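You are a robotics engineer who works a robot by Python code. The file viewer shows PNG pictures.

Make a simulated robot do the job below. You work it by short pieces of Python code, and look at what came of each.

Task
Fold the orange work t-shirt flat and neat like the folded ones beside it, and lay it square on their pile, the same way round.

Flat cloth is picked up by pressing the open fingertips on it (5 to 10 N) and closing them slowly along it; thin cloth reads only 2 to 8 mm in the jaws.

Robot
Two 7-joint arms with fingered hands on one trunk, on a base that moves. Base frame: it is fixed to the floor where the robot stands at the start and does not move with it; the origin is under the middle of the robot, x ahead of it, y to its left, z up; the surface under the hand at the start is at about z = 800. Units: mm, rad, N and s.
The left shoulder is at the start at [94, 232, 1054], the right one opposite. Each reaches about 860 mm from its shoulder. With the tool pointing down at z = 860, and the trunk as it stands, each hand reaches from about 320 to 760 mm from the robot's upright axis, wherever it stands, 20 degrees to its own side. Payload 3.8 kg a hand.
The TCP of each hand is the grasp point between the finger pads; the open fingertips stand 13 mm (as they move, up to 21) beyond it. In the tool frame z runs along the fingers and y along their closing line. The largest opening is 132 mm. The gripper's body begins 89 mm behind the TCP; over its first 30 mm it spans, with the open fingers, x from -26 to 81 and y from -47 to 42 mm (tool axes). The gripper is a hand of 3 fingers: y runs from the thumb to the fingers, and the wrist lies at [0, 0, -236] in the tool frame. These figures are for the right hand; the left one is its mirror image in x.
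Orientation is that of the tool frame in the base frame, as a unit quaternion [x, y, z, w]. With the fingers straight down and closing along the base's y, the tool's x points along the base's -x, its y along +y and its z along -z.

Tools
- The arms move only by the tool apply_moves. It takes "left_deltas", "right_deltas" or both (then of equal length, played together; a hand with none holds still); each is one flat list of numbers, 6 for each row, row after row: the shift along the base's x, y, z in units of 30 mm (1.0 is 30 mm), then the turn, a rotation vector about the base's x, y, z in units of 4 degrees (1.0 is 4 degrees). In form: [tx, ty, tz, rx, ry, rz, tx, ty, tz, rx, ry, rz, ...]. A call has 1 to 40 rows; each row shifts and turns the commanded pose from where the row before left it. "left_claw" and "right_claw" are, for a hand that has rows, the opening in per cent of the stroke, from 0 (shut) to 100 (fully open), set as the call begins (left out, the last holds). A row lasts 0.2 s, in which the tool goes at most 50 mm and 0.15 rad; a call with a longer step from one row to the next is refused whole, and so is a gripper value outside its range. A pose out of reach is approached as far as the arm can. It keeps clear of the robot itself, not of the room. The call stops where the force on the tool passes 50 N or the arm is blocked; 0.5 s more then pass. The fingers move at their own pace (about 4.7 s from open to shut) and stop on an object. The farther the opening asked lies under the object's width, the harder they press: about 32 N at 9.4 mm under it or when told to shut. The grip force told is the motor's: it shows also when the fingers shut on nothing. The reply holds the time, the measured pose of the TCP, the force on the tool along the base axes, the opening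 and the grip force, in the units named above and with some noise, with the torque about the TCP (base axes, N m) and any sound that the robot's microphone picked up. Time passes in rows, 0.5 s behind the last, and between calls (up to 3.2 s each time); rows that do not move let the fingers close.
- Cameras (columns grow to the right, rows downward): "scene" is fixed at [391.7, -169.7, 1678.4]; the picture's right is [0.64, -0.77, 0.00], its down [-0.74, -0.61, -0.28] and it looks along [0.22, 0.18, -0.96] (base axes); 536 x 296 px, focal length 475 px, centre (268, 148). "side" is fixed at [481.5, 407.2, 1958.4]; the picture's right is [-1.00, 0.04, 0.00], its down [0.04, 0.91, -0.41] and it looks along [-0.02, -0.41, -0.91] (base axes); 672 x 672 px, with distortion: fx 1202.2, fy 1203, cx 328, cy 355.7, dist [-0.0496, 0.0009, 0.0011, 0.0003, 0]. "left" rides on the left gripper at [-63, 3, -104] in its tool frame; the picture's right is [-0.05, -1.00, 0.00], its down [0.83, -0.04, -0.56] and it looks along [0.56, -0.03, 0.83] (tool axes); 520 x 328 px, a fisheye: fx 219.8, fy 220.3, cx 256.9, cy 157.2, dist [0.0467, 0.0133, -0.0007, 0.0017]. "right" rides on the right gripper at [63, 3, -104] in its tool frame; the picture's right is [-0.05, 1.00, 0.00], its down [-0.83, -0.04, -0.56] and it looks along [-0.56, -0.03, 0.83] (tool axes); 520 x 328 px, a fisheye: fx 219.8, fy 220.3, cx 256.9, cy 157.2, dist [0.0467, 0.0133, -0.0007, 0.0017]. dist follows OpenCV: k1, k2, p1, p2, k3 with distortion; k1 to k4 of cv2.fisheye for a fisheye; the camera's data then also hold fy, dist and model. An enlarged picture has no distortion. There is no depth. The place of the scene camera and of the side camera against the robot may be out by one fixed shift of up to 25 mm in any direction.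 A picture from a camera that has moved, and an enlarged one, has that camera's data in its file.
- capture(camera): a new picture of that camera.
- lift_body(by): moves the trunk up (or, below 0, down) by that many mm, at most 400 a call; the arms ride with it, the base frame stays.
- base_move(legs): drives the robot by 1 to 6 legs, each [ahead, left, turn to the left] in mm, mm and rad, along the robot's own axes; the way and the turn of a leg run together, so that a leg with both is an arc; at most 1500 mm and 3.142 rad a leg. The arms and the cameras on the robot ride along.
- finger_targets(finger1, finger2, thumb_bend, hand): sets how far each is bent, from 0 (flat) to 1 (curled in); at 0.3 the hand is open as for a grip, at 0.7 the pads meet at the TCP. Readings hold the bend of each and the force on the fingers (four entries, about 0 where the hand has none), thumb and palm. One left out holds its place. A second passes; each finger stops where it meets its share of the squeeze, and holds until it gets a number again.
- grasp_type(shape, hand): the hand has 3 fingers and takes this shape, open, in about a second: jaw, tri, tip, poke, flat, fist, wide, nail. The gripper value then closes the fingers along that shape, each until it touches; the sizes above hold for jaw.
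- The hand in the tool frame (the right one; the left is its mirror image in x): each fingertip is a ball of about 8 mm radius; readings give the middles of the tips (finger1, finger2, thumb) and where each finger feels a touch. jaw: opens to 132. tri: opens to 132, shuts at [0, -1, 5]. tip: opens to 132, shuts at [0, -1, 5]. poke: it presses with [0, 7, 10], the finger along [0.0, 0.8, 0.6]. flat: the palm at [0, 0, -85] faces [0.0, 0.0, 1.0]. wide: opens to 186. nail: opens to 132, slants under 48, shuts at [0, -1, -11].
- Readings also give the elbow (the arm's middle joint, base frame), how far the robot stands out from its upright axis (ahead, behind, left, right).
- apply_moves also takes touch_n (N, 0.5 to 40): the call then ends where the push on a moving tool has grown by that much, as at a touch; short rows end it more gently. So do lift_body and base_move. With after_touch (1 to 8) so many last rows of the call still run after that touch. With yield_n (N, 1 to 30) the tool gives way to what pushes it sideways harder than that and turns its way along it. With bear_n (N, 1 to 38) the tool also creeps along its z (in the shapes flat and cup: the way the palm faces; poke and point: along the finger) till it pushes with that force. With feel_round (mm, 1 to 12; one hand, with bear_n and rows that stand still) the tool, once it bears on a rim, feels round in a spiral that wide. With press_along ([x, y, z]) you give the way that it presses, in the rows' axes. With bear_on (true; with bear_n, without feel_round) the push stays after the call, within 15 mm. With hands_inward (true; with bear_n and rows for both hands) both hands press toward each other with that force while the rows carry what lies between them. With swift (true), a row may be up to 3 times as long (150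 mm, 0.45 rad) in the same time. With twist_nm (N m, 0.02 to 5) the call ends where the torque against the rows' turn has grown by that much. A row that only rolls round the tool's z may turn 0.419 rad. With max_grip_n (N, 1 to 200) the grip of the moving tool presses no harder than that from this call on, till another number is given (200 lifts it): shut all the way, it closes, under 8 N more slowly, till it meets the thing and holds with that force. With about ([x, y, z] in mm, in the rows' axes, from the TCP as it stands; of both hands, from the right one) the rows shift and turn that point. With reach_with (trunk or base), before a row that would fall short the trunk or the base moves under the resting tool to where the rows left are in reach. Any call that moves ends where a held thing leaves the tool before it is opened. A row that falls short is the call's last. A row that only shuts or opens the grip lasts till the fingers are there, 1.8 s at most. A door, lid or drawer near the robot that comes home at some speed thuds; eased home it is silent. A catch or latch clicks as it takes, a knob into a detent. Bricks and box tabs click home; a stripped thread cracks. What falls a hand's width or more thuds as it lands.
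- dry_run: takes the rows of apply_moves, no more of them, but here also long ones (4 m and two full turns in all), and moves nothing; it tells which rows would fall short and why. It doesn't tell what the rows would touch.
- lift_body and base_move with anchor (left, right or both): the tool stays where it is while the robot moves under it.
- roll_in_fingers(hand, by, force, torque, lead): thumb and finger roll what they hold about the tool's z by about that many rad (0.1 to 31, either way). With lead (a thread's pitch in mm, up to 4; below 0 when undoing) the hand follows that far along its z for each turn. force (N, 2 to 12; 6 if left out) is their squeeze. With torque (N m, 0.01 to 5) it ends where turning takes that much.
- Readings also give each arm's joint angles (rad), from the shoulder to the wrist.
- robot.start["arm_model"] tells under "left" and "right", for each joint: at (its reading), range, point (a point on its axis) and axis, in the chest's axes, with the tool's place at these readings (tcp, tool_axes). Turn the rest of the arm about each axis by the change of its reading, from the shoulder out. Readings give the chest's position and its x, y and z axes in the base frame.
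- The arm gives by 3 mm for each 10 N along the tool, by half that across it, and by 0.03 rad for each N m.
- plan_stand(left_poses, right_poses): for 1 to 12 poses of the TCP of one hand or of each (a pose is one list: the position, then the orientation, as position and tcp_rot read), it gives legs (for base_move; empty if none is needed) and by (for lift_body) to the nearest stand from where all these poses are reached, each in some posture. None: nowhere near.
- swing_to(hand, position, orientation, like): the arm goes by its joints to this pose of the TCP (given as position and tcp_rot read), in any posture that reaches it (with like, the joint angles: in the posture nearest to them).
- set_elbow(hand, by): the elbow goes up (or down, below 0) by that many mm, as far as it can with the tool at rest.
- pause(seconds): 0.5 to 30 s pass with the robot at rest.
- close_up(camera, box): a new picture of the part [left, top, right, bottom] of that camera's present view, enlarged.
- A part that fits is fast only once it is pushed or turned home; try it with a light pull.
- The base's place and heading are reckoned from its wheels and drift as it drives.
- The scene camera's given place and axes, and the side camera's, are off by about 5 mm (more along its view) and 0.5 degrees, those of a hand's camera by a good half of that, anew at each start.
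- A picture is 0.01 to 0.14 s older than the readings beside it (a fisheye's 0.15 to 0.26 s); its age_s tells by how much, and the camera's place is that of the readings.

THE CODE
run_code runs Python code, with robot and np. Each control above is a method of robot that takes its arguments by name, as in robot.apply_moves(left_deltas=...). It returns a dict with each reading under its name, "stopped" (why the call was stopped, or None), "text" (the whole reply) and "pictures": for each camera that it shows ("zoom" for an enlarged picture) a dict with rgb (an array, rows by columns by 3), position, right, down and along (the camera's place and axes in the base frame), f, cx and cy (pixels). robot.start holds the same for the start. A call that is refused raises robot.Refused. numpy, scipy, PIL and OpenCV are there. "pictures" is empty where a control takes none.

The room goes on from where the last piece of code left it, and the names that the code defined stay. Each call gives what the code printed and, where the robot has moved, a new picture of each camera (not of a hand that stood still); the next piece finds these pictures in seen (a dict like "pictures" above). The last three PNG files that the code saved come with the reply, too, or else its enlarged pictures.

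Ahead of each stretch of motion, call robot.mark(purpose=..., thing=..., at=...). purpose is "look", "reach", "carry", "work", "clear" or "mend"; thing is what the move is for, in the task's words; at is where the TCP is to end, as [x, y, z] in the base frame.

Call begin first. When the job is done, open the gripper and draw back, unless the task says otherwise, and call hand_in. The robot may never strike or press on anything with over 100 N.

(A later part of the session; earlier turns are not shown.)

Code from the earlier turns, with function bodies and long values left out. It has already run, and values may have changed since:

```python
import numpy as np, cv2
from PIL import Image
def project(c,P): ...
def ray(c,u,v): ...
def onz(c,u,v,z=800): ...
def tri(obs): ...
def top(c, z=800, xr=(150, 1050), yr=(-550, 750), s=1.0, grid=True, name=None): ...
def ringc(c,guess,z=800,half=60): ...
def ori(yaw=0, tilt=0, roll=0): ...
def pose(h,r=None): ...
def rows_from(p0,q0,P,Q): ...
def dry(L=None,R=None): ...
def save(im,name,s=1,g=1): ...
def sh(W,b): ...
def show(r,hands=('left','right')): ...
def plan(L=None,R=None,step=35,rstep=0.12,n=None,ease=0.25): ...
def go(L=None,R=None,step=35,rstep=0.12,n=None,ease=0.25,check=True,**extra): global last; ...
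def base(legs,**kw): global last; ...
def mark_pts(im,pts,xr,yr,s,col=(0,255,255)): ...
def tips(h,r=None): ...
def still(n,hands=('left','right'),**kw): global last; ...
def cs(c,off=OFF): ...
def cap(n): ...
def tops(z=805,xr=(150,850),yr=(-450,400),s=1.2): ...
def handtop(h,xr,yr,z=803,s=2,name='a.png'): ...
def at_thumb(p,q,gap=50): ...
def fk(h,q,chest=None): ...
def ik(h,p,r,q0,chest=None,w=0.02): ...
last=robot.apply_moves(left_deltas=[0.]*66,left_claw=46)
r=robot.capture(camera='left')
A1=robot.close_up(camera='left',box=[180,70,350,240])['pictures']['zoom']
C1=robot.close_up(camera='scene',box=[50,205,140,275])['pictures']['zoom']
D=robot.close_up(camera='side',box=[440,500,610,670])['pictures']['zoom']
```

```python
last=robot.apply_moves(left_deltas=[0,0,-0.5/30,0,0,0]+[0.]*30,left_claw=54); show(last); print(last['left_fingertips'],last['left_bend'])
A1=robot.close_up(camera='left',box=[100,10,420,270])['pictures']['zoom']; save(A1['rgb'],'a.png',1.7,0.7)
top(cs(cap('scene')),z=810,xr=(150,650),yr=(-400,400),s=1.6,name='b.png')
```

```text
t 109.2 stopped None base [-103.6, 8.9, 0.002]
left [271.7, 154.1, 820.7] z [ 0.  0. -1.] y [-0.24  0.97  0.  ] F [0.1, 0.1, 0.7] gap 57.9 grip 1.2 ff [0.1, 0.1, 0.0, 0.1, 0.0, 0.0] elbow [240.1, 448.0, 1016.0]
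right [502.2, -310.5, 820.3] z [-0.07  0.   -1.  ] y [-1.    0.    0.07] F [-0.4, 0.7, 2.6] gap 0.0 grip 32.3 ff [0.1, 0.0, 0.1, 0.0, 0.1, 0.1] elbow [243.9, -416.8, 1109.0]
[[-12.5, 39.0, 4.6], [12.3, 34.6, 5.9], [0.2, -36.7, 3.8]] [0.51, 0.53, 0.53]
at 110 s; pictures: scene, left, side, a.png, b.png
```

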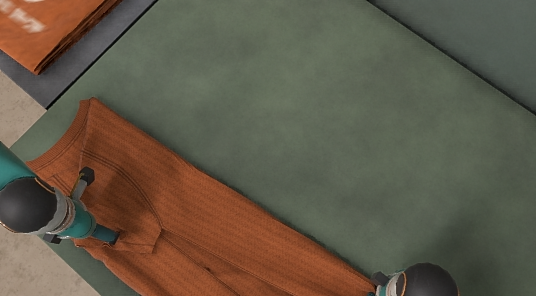

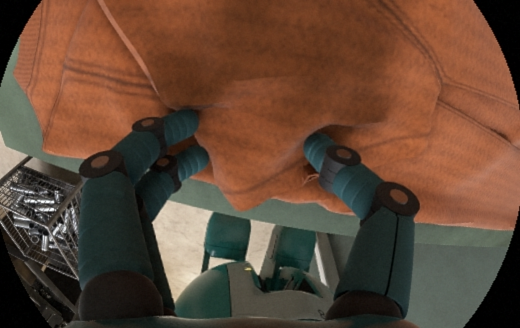

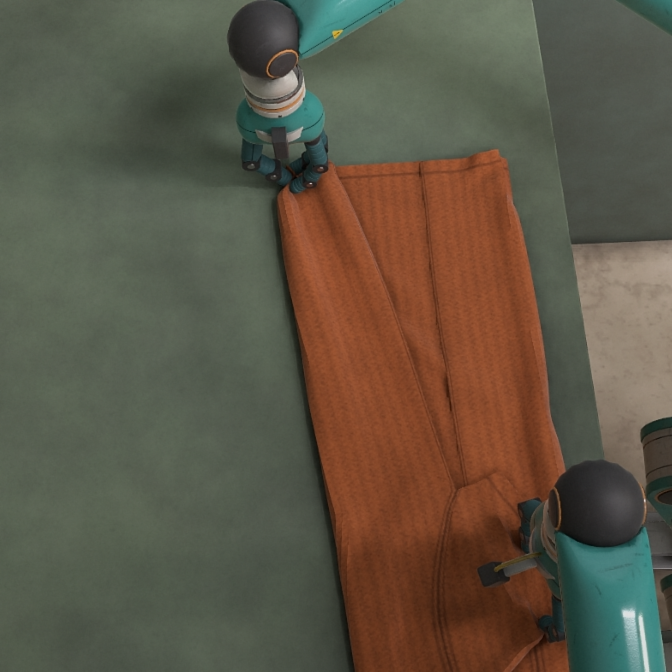

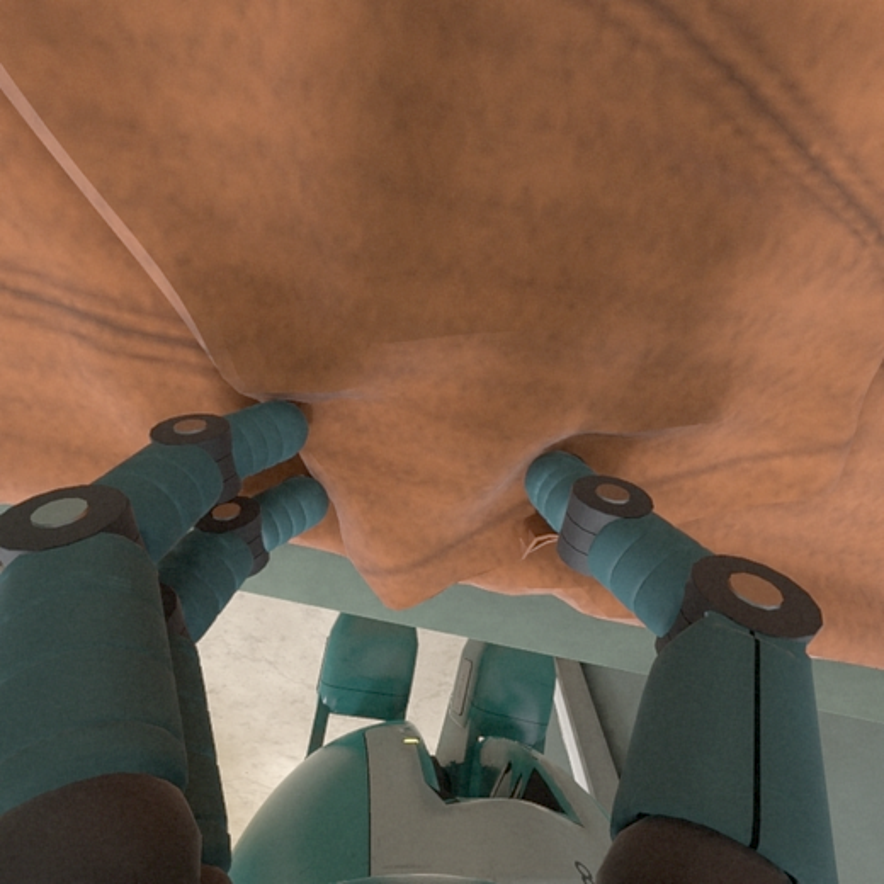

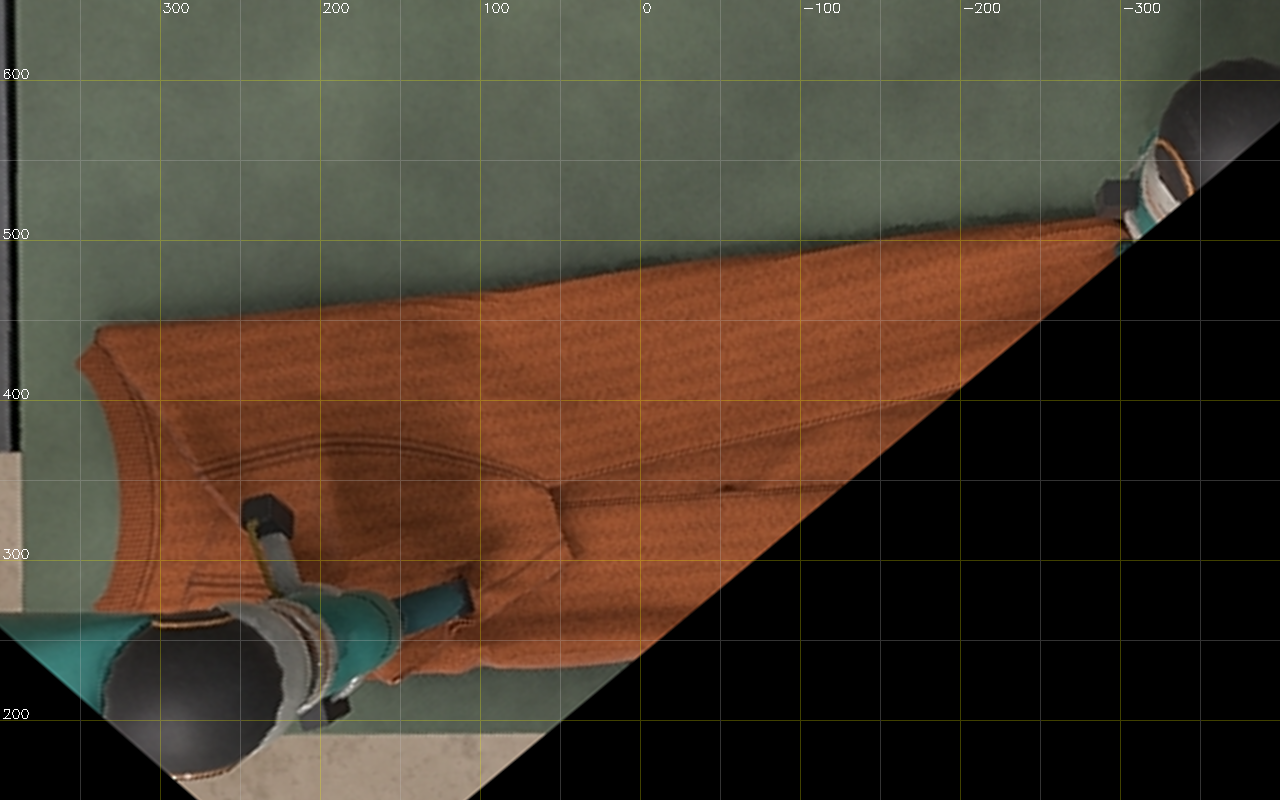

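```python
robot.mark(purpose='mend',thing='orange t-shirt: pin the body and slide the second flap outward',at=[395,222,820])
go(L=[((272,153,838),ori(14,0)),((300,170,870),ori(11,0))],R=[((508,-310,824),ori(90,-4)),((511,-310,825),ori(90,-4))],step=14,left_claw=67)
last=robot.apply_moves(right_deltas=[0.]*18,right_claw=25); show(last,('right',))
Lw=[((340,200,875),ori(8,0)),((396,222,868),ori(4,0)),((396,222,860),ori(4,0)),((396,222,855),ori(4,0))]
Rw=[((512,-310,880),ori(88,-2)),((400,-100,905),ori(50,5)),((280,170,885),ori(10,10)),((262,255,858),ori(4,12))]
print(robot.dry_run(**plan(Lw,Rw))['text'])
```

```text
t 111.7 stopped None base [-103.6, 8.9, 0.002]
left [300.5, 170.5, 870.4] z [-0. -0. -1.] y [-0.19  0.98 -0.  ] F [-0.2, 0.1, -0.3] gap 85.1 grip 0.1 ff [0.0, 0.0, 0.0, 0.1, 0.0, 0.1] elbow [234.0, 456.0, 1045.2]
right [510.8, -310.1, 824.7] z [-0.07  0.   -1.  ] y [-1.   -0.    0.07] F [-0.3, 0.4, 0.2] gap 0.0 grip 31.7 ff [0.0, 0.1, 0.0, 0.1, 0.0, 0.1] elbow [249.1, -410.2, 1107.9]
t 113.0 stopped None base [-103.6, 8.9, 0.002]
right [510.9, -310.3, 824.8] z [-0.07  0.   -1.  ] y [-1.    0.    0.07] F [-0.1, 0.3, 0.2] gap 34.9 grip 0.0 ff [0.0, 0.0, 0.0, 0.1, 0.0, 0.0] elbow [249.1, -410.2, 1107.9]
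every row is in reach
left fingertips at the last pose, as now bent (base frame): [[404.0, 275.0, 850.0], [380.0, 273.0, 849.0], [399.0, 169.0, 851.0]]
right fingertips at the last pose, as now bent (base frame): [[250.0, 279.0, 850.0], [273.0, 281.0, 855.0], [265.0, 229.0, 854.0]]
at 113 s; pictures: scene, right, left, side
```

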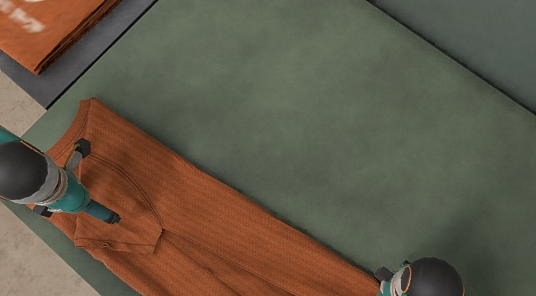

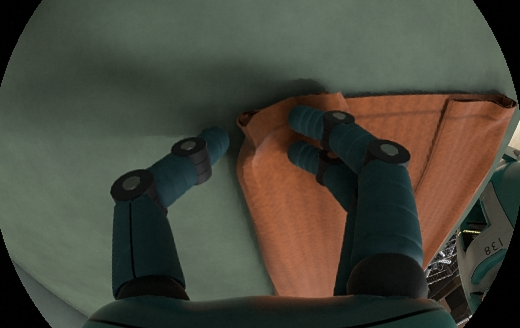

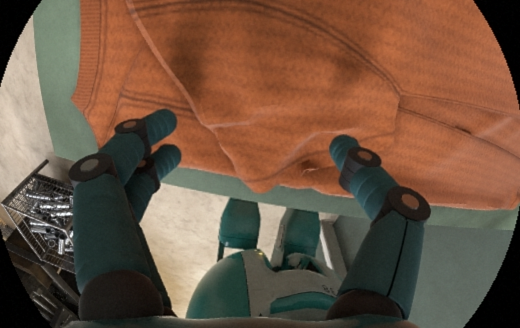

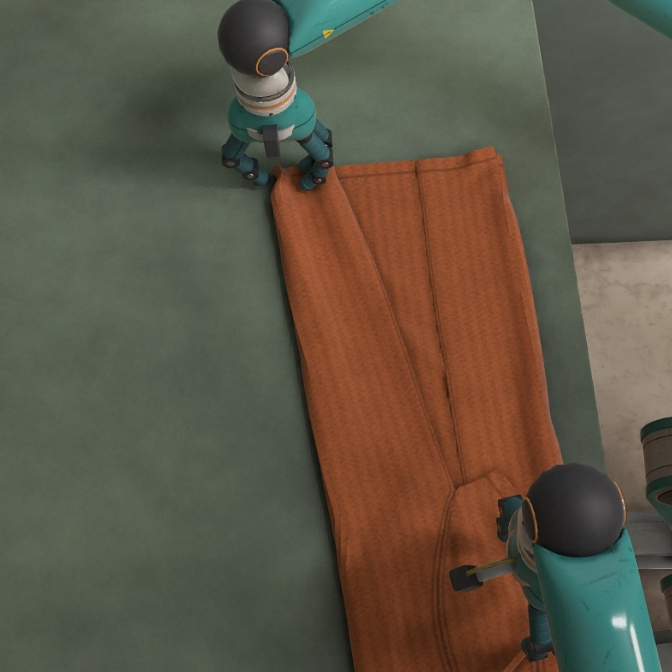

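```python
go(L=Lw,R=Rw,step=38)
top(cs(cap('scene')),z=810,xr=(150,650),yr=(-400,400),s=1.6,name='a.png')
handtop('left',(180,520),(60,380),z=808,s=2.5,name='b.png')
handtop('right',(180,520),(60,380),z=808,s=2.5,name='c.png')
```

```text
t 118.3 stopped None base [-103.6, 8.9, 0.002]
left [396.2, 222.1, 855.0] z [-0.  0. -1.] y [-0.07  1.    0.  ] F [-0.2, -0.1, -0.4] gap 85.1 grip 0.1 ff [0.0, 0.0, 0.0, 0.0, 0.1, 0.0] elbow [229.1, 463.0, 1035.9]
right [262.2, 255.5, 857.6] z [ 0.2  -0.   -0.98] y [-0.08  1.   -0.02] F [-0.1, -0.1, 0.1] gap 34.6 grip 0.1 ff [0.0, 0.0, 0.0, 0.0, 0.0, 0.0] elbow [154.0, -3.2, 1227.1]
at 118 s; pictures: scene, right, left, side, a.png, b.png, c.png
```

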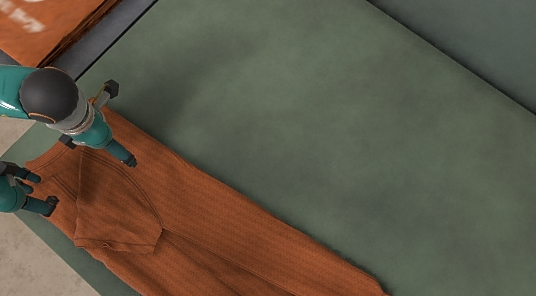

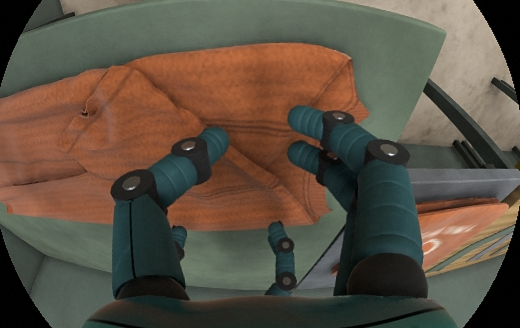

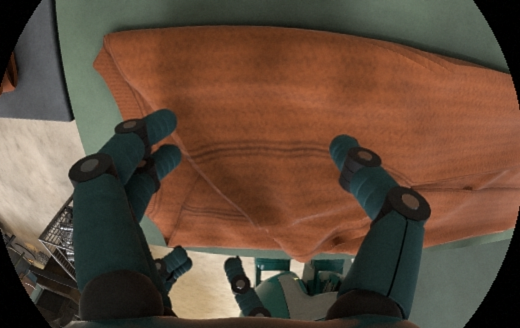

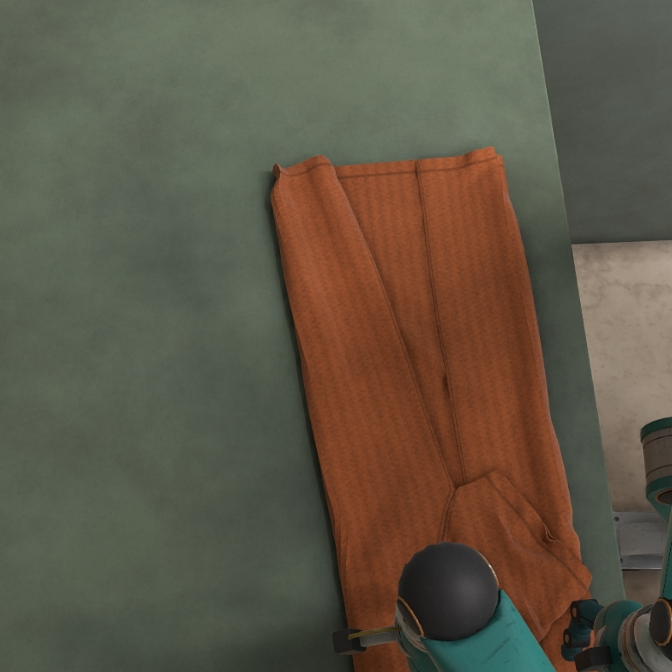

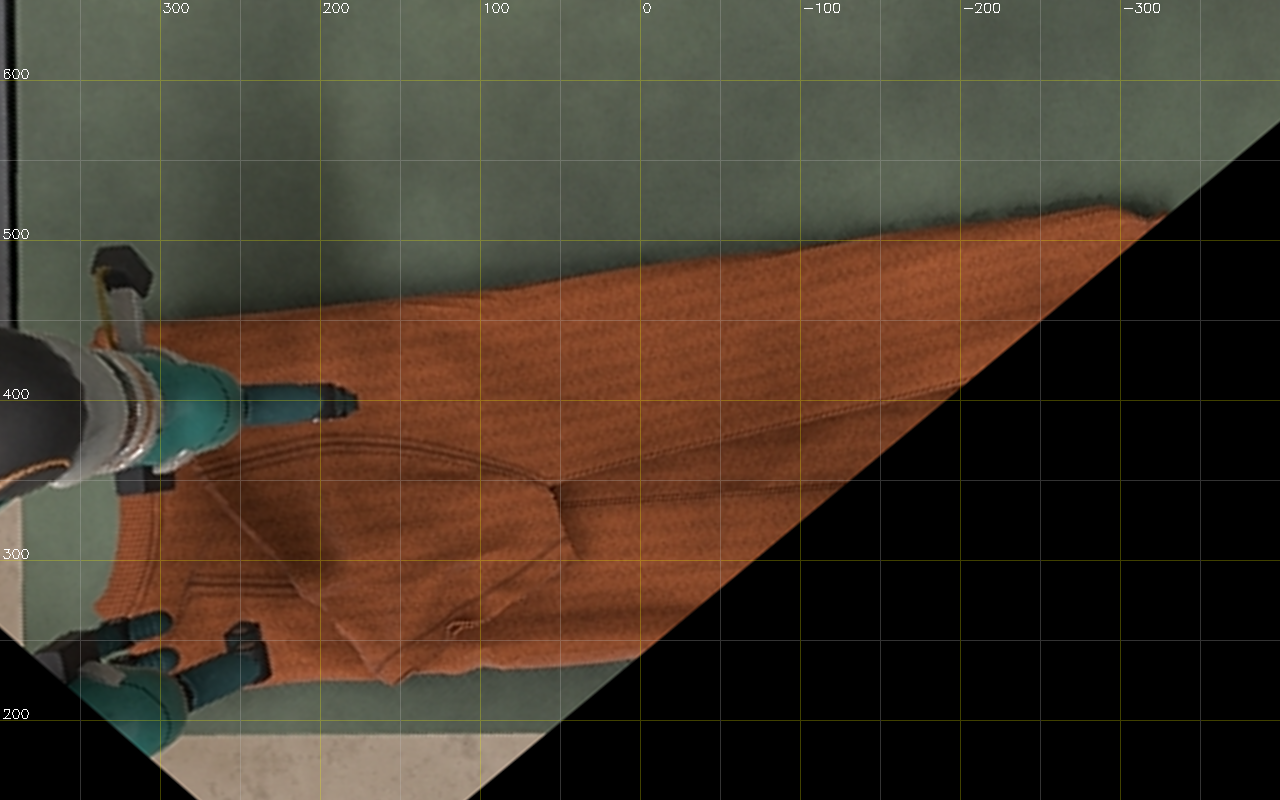

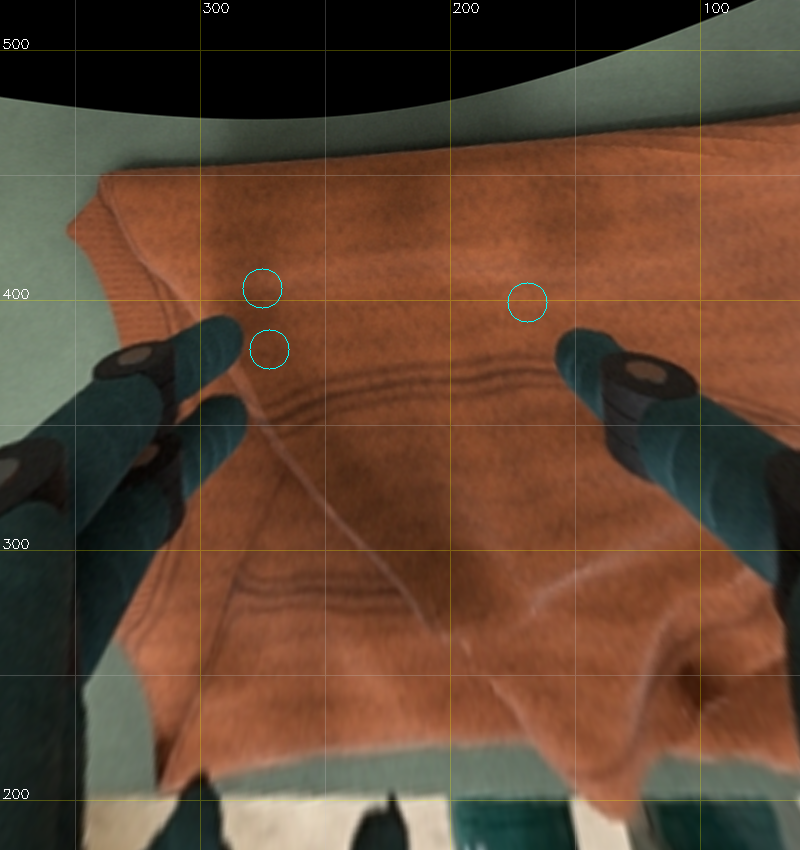

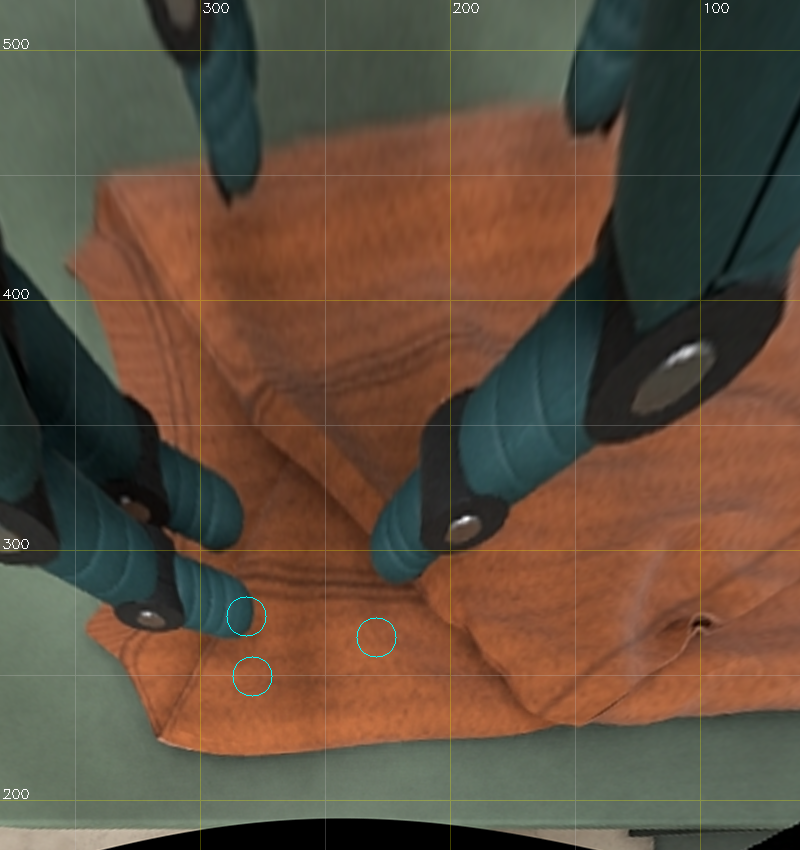

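```python
go(L=[((398,216,826),ori(4,0,-0.8))],R=[((266,248,828),ori(4,7))],step=14)
still(7,hands=('right',),bear_n=7,bear_on=True)
last=robot.apply_moves(left_deltas=[0.]*30+[7/30,0.5/30,0,0,0,0]*5,bear_n=2.5); show(last); print(last['left_torque'])
top(cs(cap('scene')),z=810,xr=(150,650),yr=(-400,400),s=1.6,name='a.png')
handtop('left',(180,540),(60,380),z=808,s=2.5,name='b.png')
```

```text
t 119.3 stopped None base [-103.6, 8.9, 0.002]
left [397.4, 216.0, 825.7] z [ 0.   -0.01 -1.  ] y [-0.07  1.   -0.01] F [-0.4, 0.2, 0.0] gap 85.1 grip 0.1 ff [0.1, 0.0, 0.0, 0.1, 0.0, 0.0] elbow [228.0, 463.0, 1021.2]
right [265.8, 247.6, 827.7] z [ 0.13  0.   -0.99] y [-0.06  1.   -0.  ] F [0.1, 0.4, 0.3] gap 34.6 grip 0.1 ff [0.0, 0.0, 0.1, 0.0, 0.0, 0.0] elbow [173.8, -7.0, 1209.0]
t 121.2 stopped None base [-103.6, 8.9, 0.002]
right [266.8, 247.8, 820.0] z [ 0.13  0.01 -0.99] y [-0.06  1.    0.  ] F [-2.0, 0.2, 7.8] gap 31.7 grip 0.1 ff [0.0, 0.0, 0.1, 0.0, 0.1, 0.0] elbow [175.9, -5.9, 1205.0]
t 123.7 stopped None base [-103.6, 8.9, 0.002]
left [432.3, 218.3, 818.8] z [ 0.   -0.01 -1.  ] y [-0.07  1.   -0.01] F [-1.5, -0.1, 1.3] gap 87.4 grip 0.1 ff [0.1, 0.0, 0.0, 0.0, 0.0, 0.1] elbow [239.9, 447.9, 1016.0]
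right [267.0, 247.6, 819.8] z [ 0.13  0.01 -0.99] y [-0.06  1.    0.  ] F [-0.5, -0.7, 6.2] gap 32.6 grip 0.1 ff [0.0, 0.1, 0.0, 0.0, 0.0, 0.0] elbow [176.1, -4.9, 1205.1]
[-0.01, -0.01, -0.01]
at 124 s; pictures: scene, right, left, side, a.png, b.png
```

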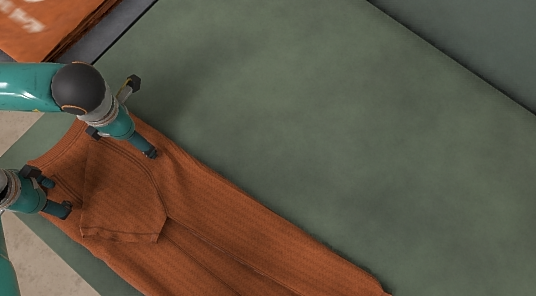

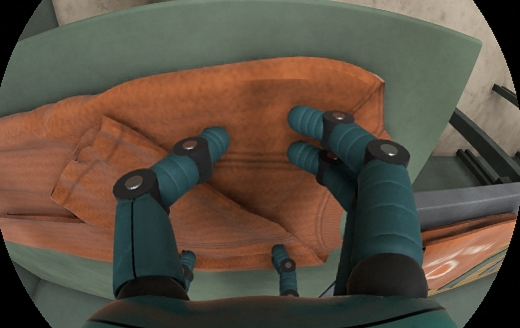

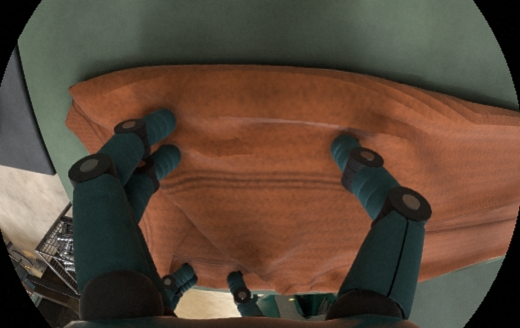

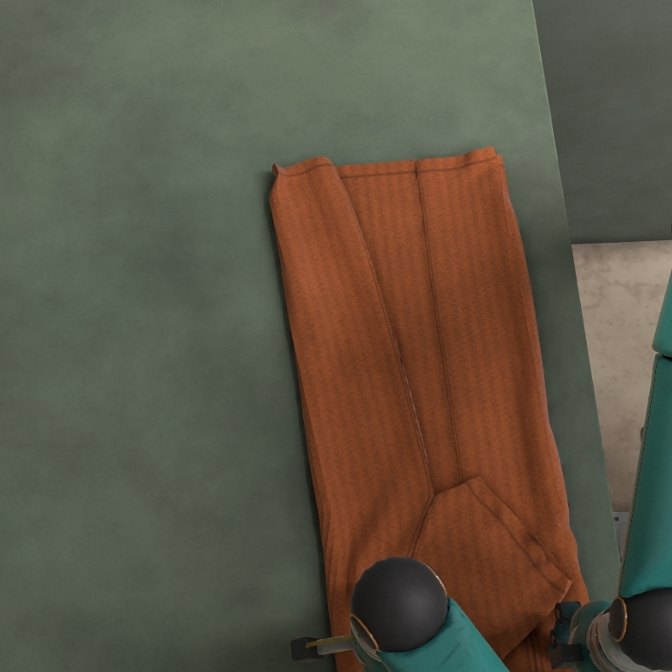

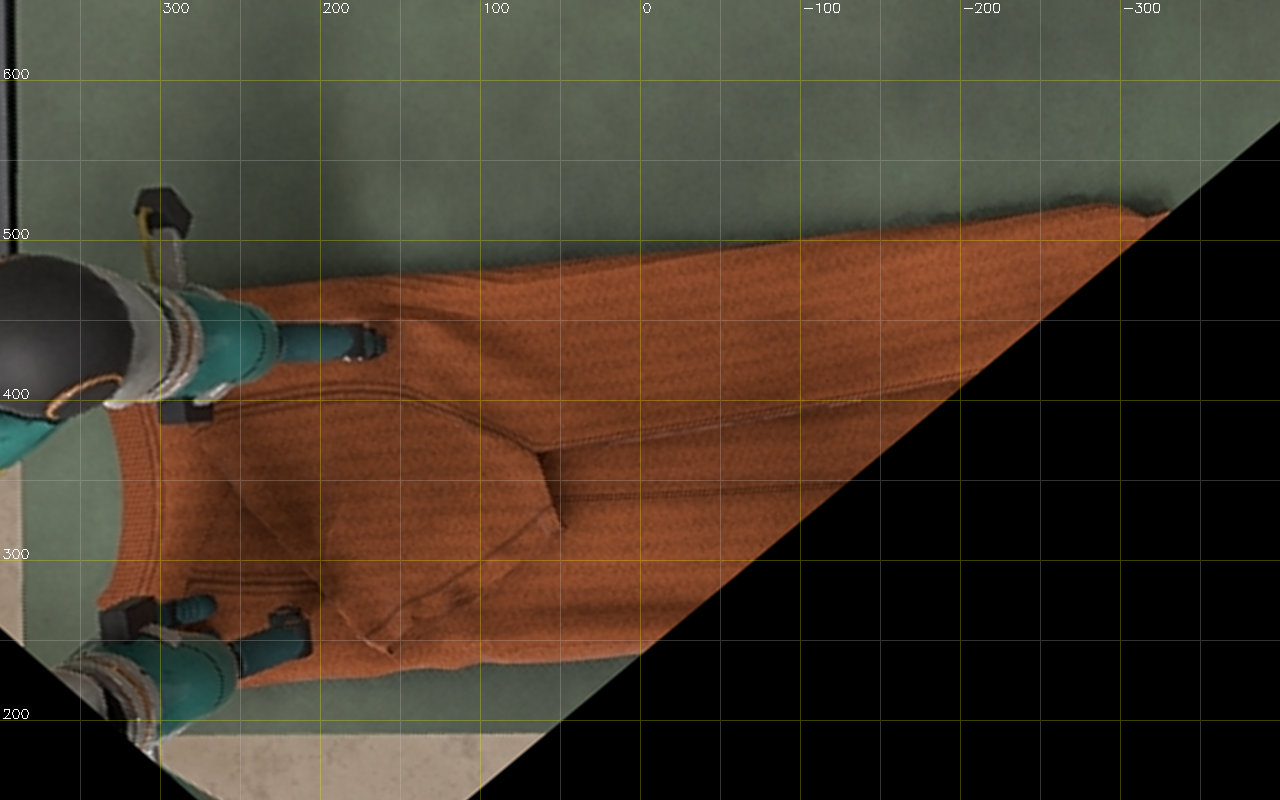

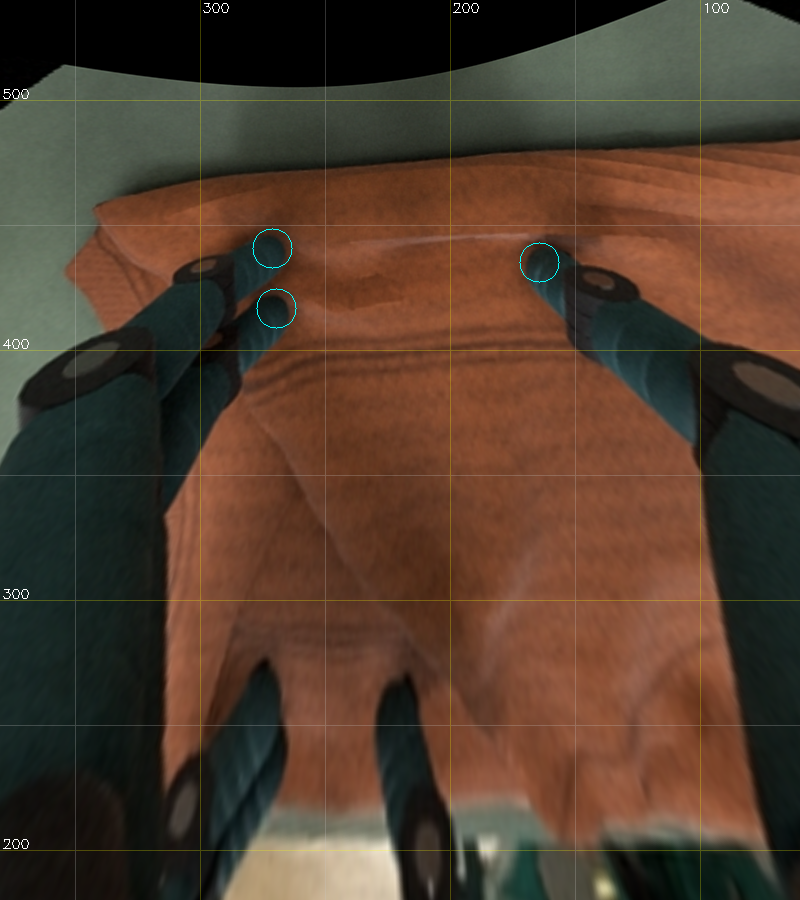

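```python
last=robot.apply_moves(left_deltas=[7/30,0.8/30,0,0,0,0]*6,bear_n=2.2); show(last)
top(cs(cap('scene')),z=810,xr=(150,650),yr=(-400,400),s=1.6,name='a.png')
handtop('left',(180,560),(60,380),z=808,s=2.5,name='b.png')
```

```text
t 125.5 stopped None base [-103.6, 8.9, 0.002]
left [473.9, 223.4, 818.6] z [ 0.   -0.01 -1.  ] y [-0.07  1.   -0.01] F [-1.8, -0.5, 2.1] gap 88.6 grip 0.0 ff [0.0, 0.0, 0.0, 0.1, 0.1, 0.1] elbow [255.9, 426.9, 1016.1]
right [267.2, 247.6, 820.1] z [ 0.13  0.01 -0.99] y [-0.06  1.    0.  ] F [-0.2, -0.7, 6.6] gap 32.0 grip 0.1 ff [0.1, 0.0, 0.0, 0.0, 0.0, 0.1] elbow [176.1, -4.9, 1205.1]
at 126 s; pictures: scene, left, side, a.png, b.png
```

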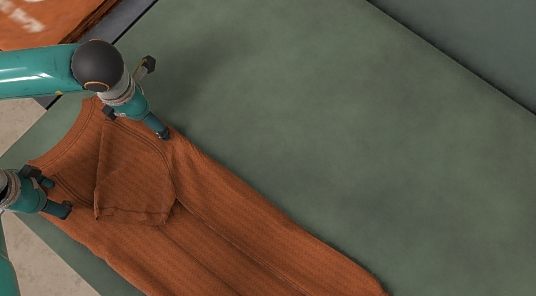

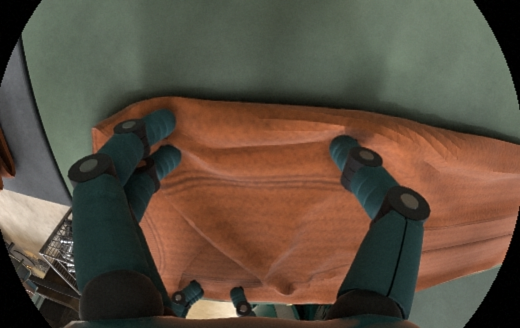

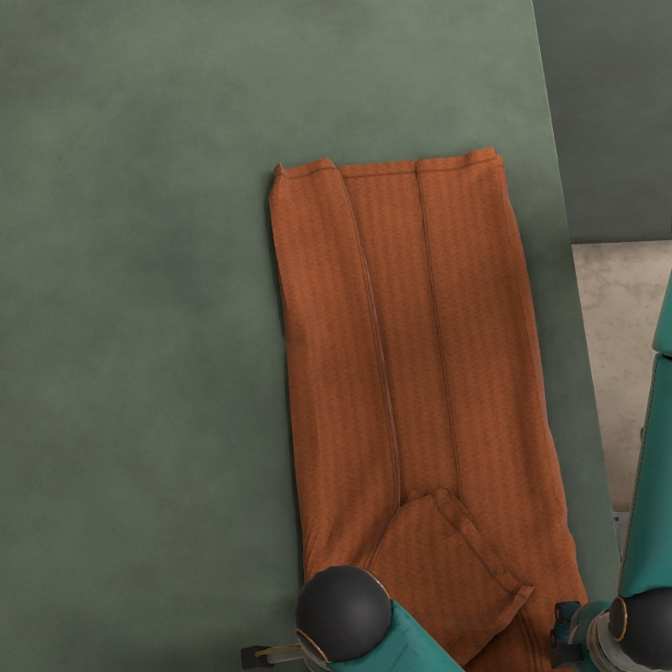

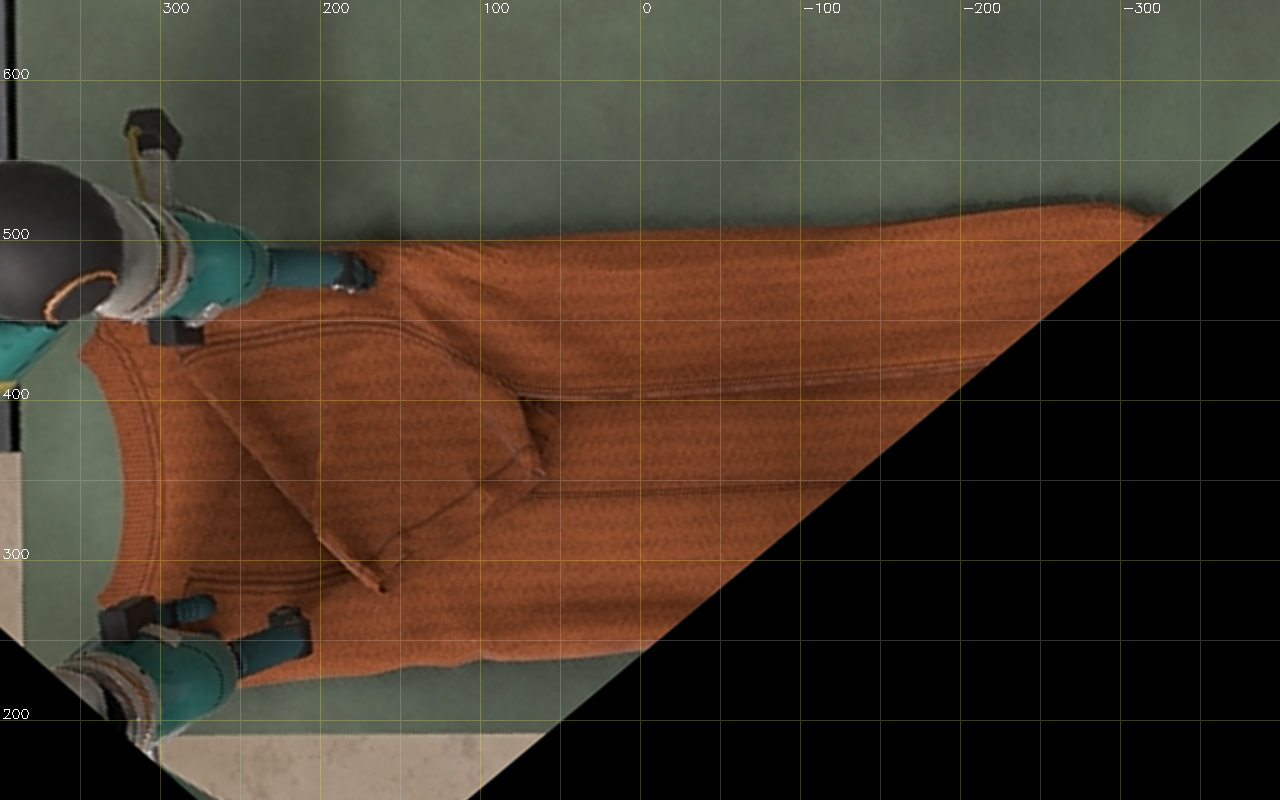

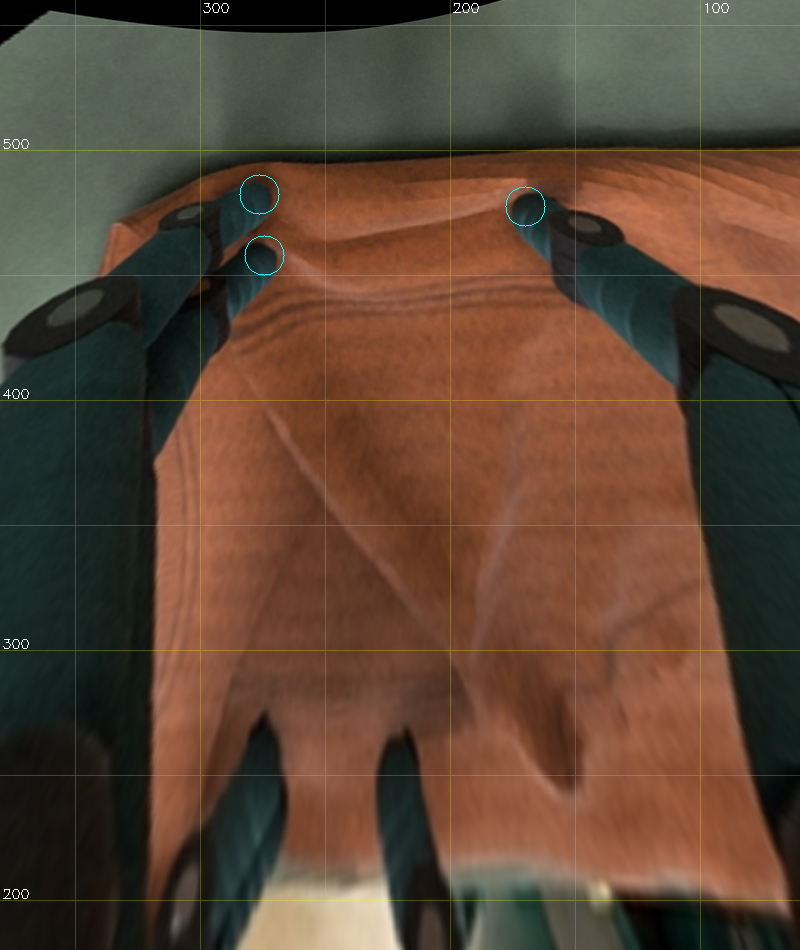

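```python
last=robot.apply_moves(left_deltas=[4/30,0.5/30,0,0,0,0]*2,bear_n=2.0)
robot.mark(purpose='clear',thing='orange t-shirt: lift the hands off the strip',at=[480,215,900])
go(L=[((482,224,850),ori(4,0)),((480,205,905),ori(4,0))],R=[((264,247,852),ori(4,7)),((275,200,905),ori(4,5))],step=28,left_claw=28,right_claw=28)
tops(z=810,xr=(150,650),yr=(-400,400),s=1.6)
PR=robot.close_up(camera='right',box=[380,40,520,328])['pictures']['zoom']; PL=robot.close_up(camera='left',box=[0,0,140,200])['pictures']['zoom']
im=np.hstack([top(PR,z=830,xr=(330,830),yr=(380,830),s=1.5),top(PL,z=830,xr=(330,830),yr=(380,830),s=1.5)]); Image.fromarray(im).save('c.png')
```

```text
t 128.1 stopped None base [-103.6, 8.9, 0.002]
left [481.3, 205.4, 904.0] z [-0. -0. -1.] y [-0.07  1.   -0.  ] F [-0.1, 0.1, -0.4] gap 35.8 grip 0.1 ff [0.0, 0.1, 0.0, 0.1, 0.0, 0.0] elbow [270.0, 404.0, 1070.1]
right [275.1, 199.0, 901.3] z [ 0.08 -0.01 -1.  ] y [-0.07  1.   -0.01] F [0.0, 0.4, 0.0] gap 37.1 grip 0.1 ff [0.0, 0.1, 0.0, 0.0, 0.0, 0.1] elbow [182.3, -61.1, 1261.9]
at 128 s; pictures: scene, right, left, side, a.png, b.png, c.png
```

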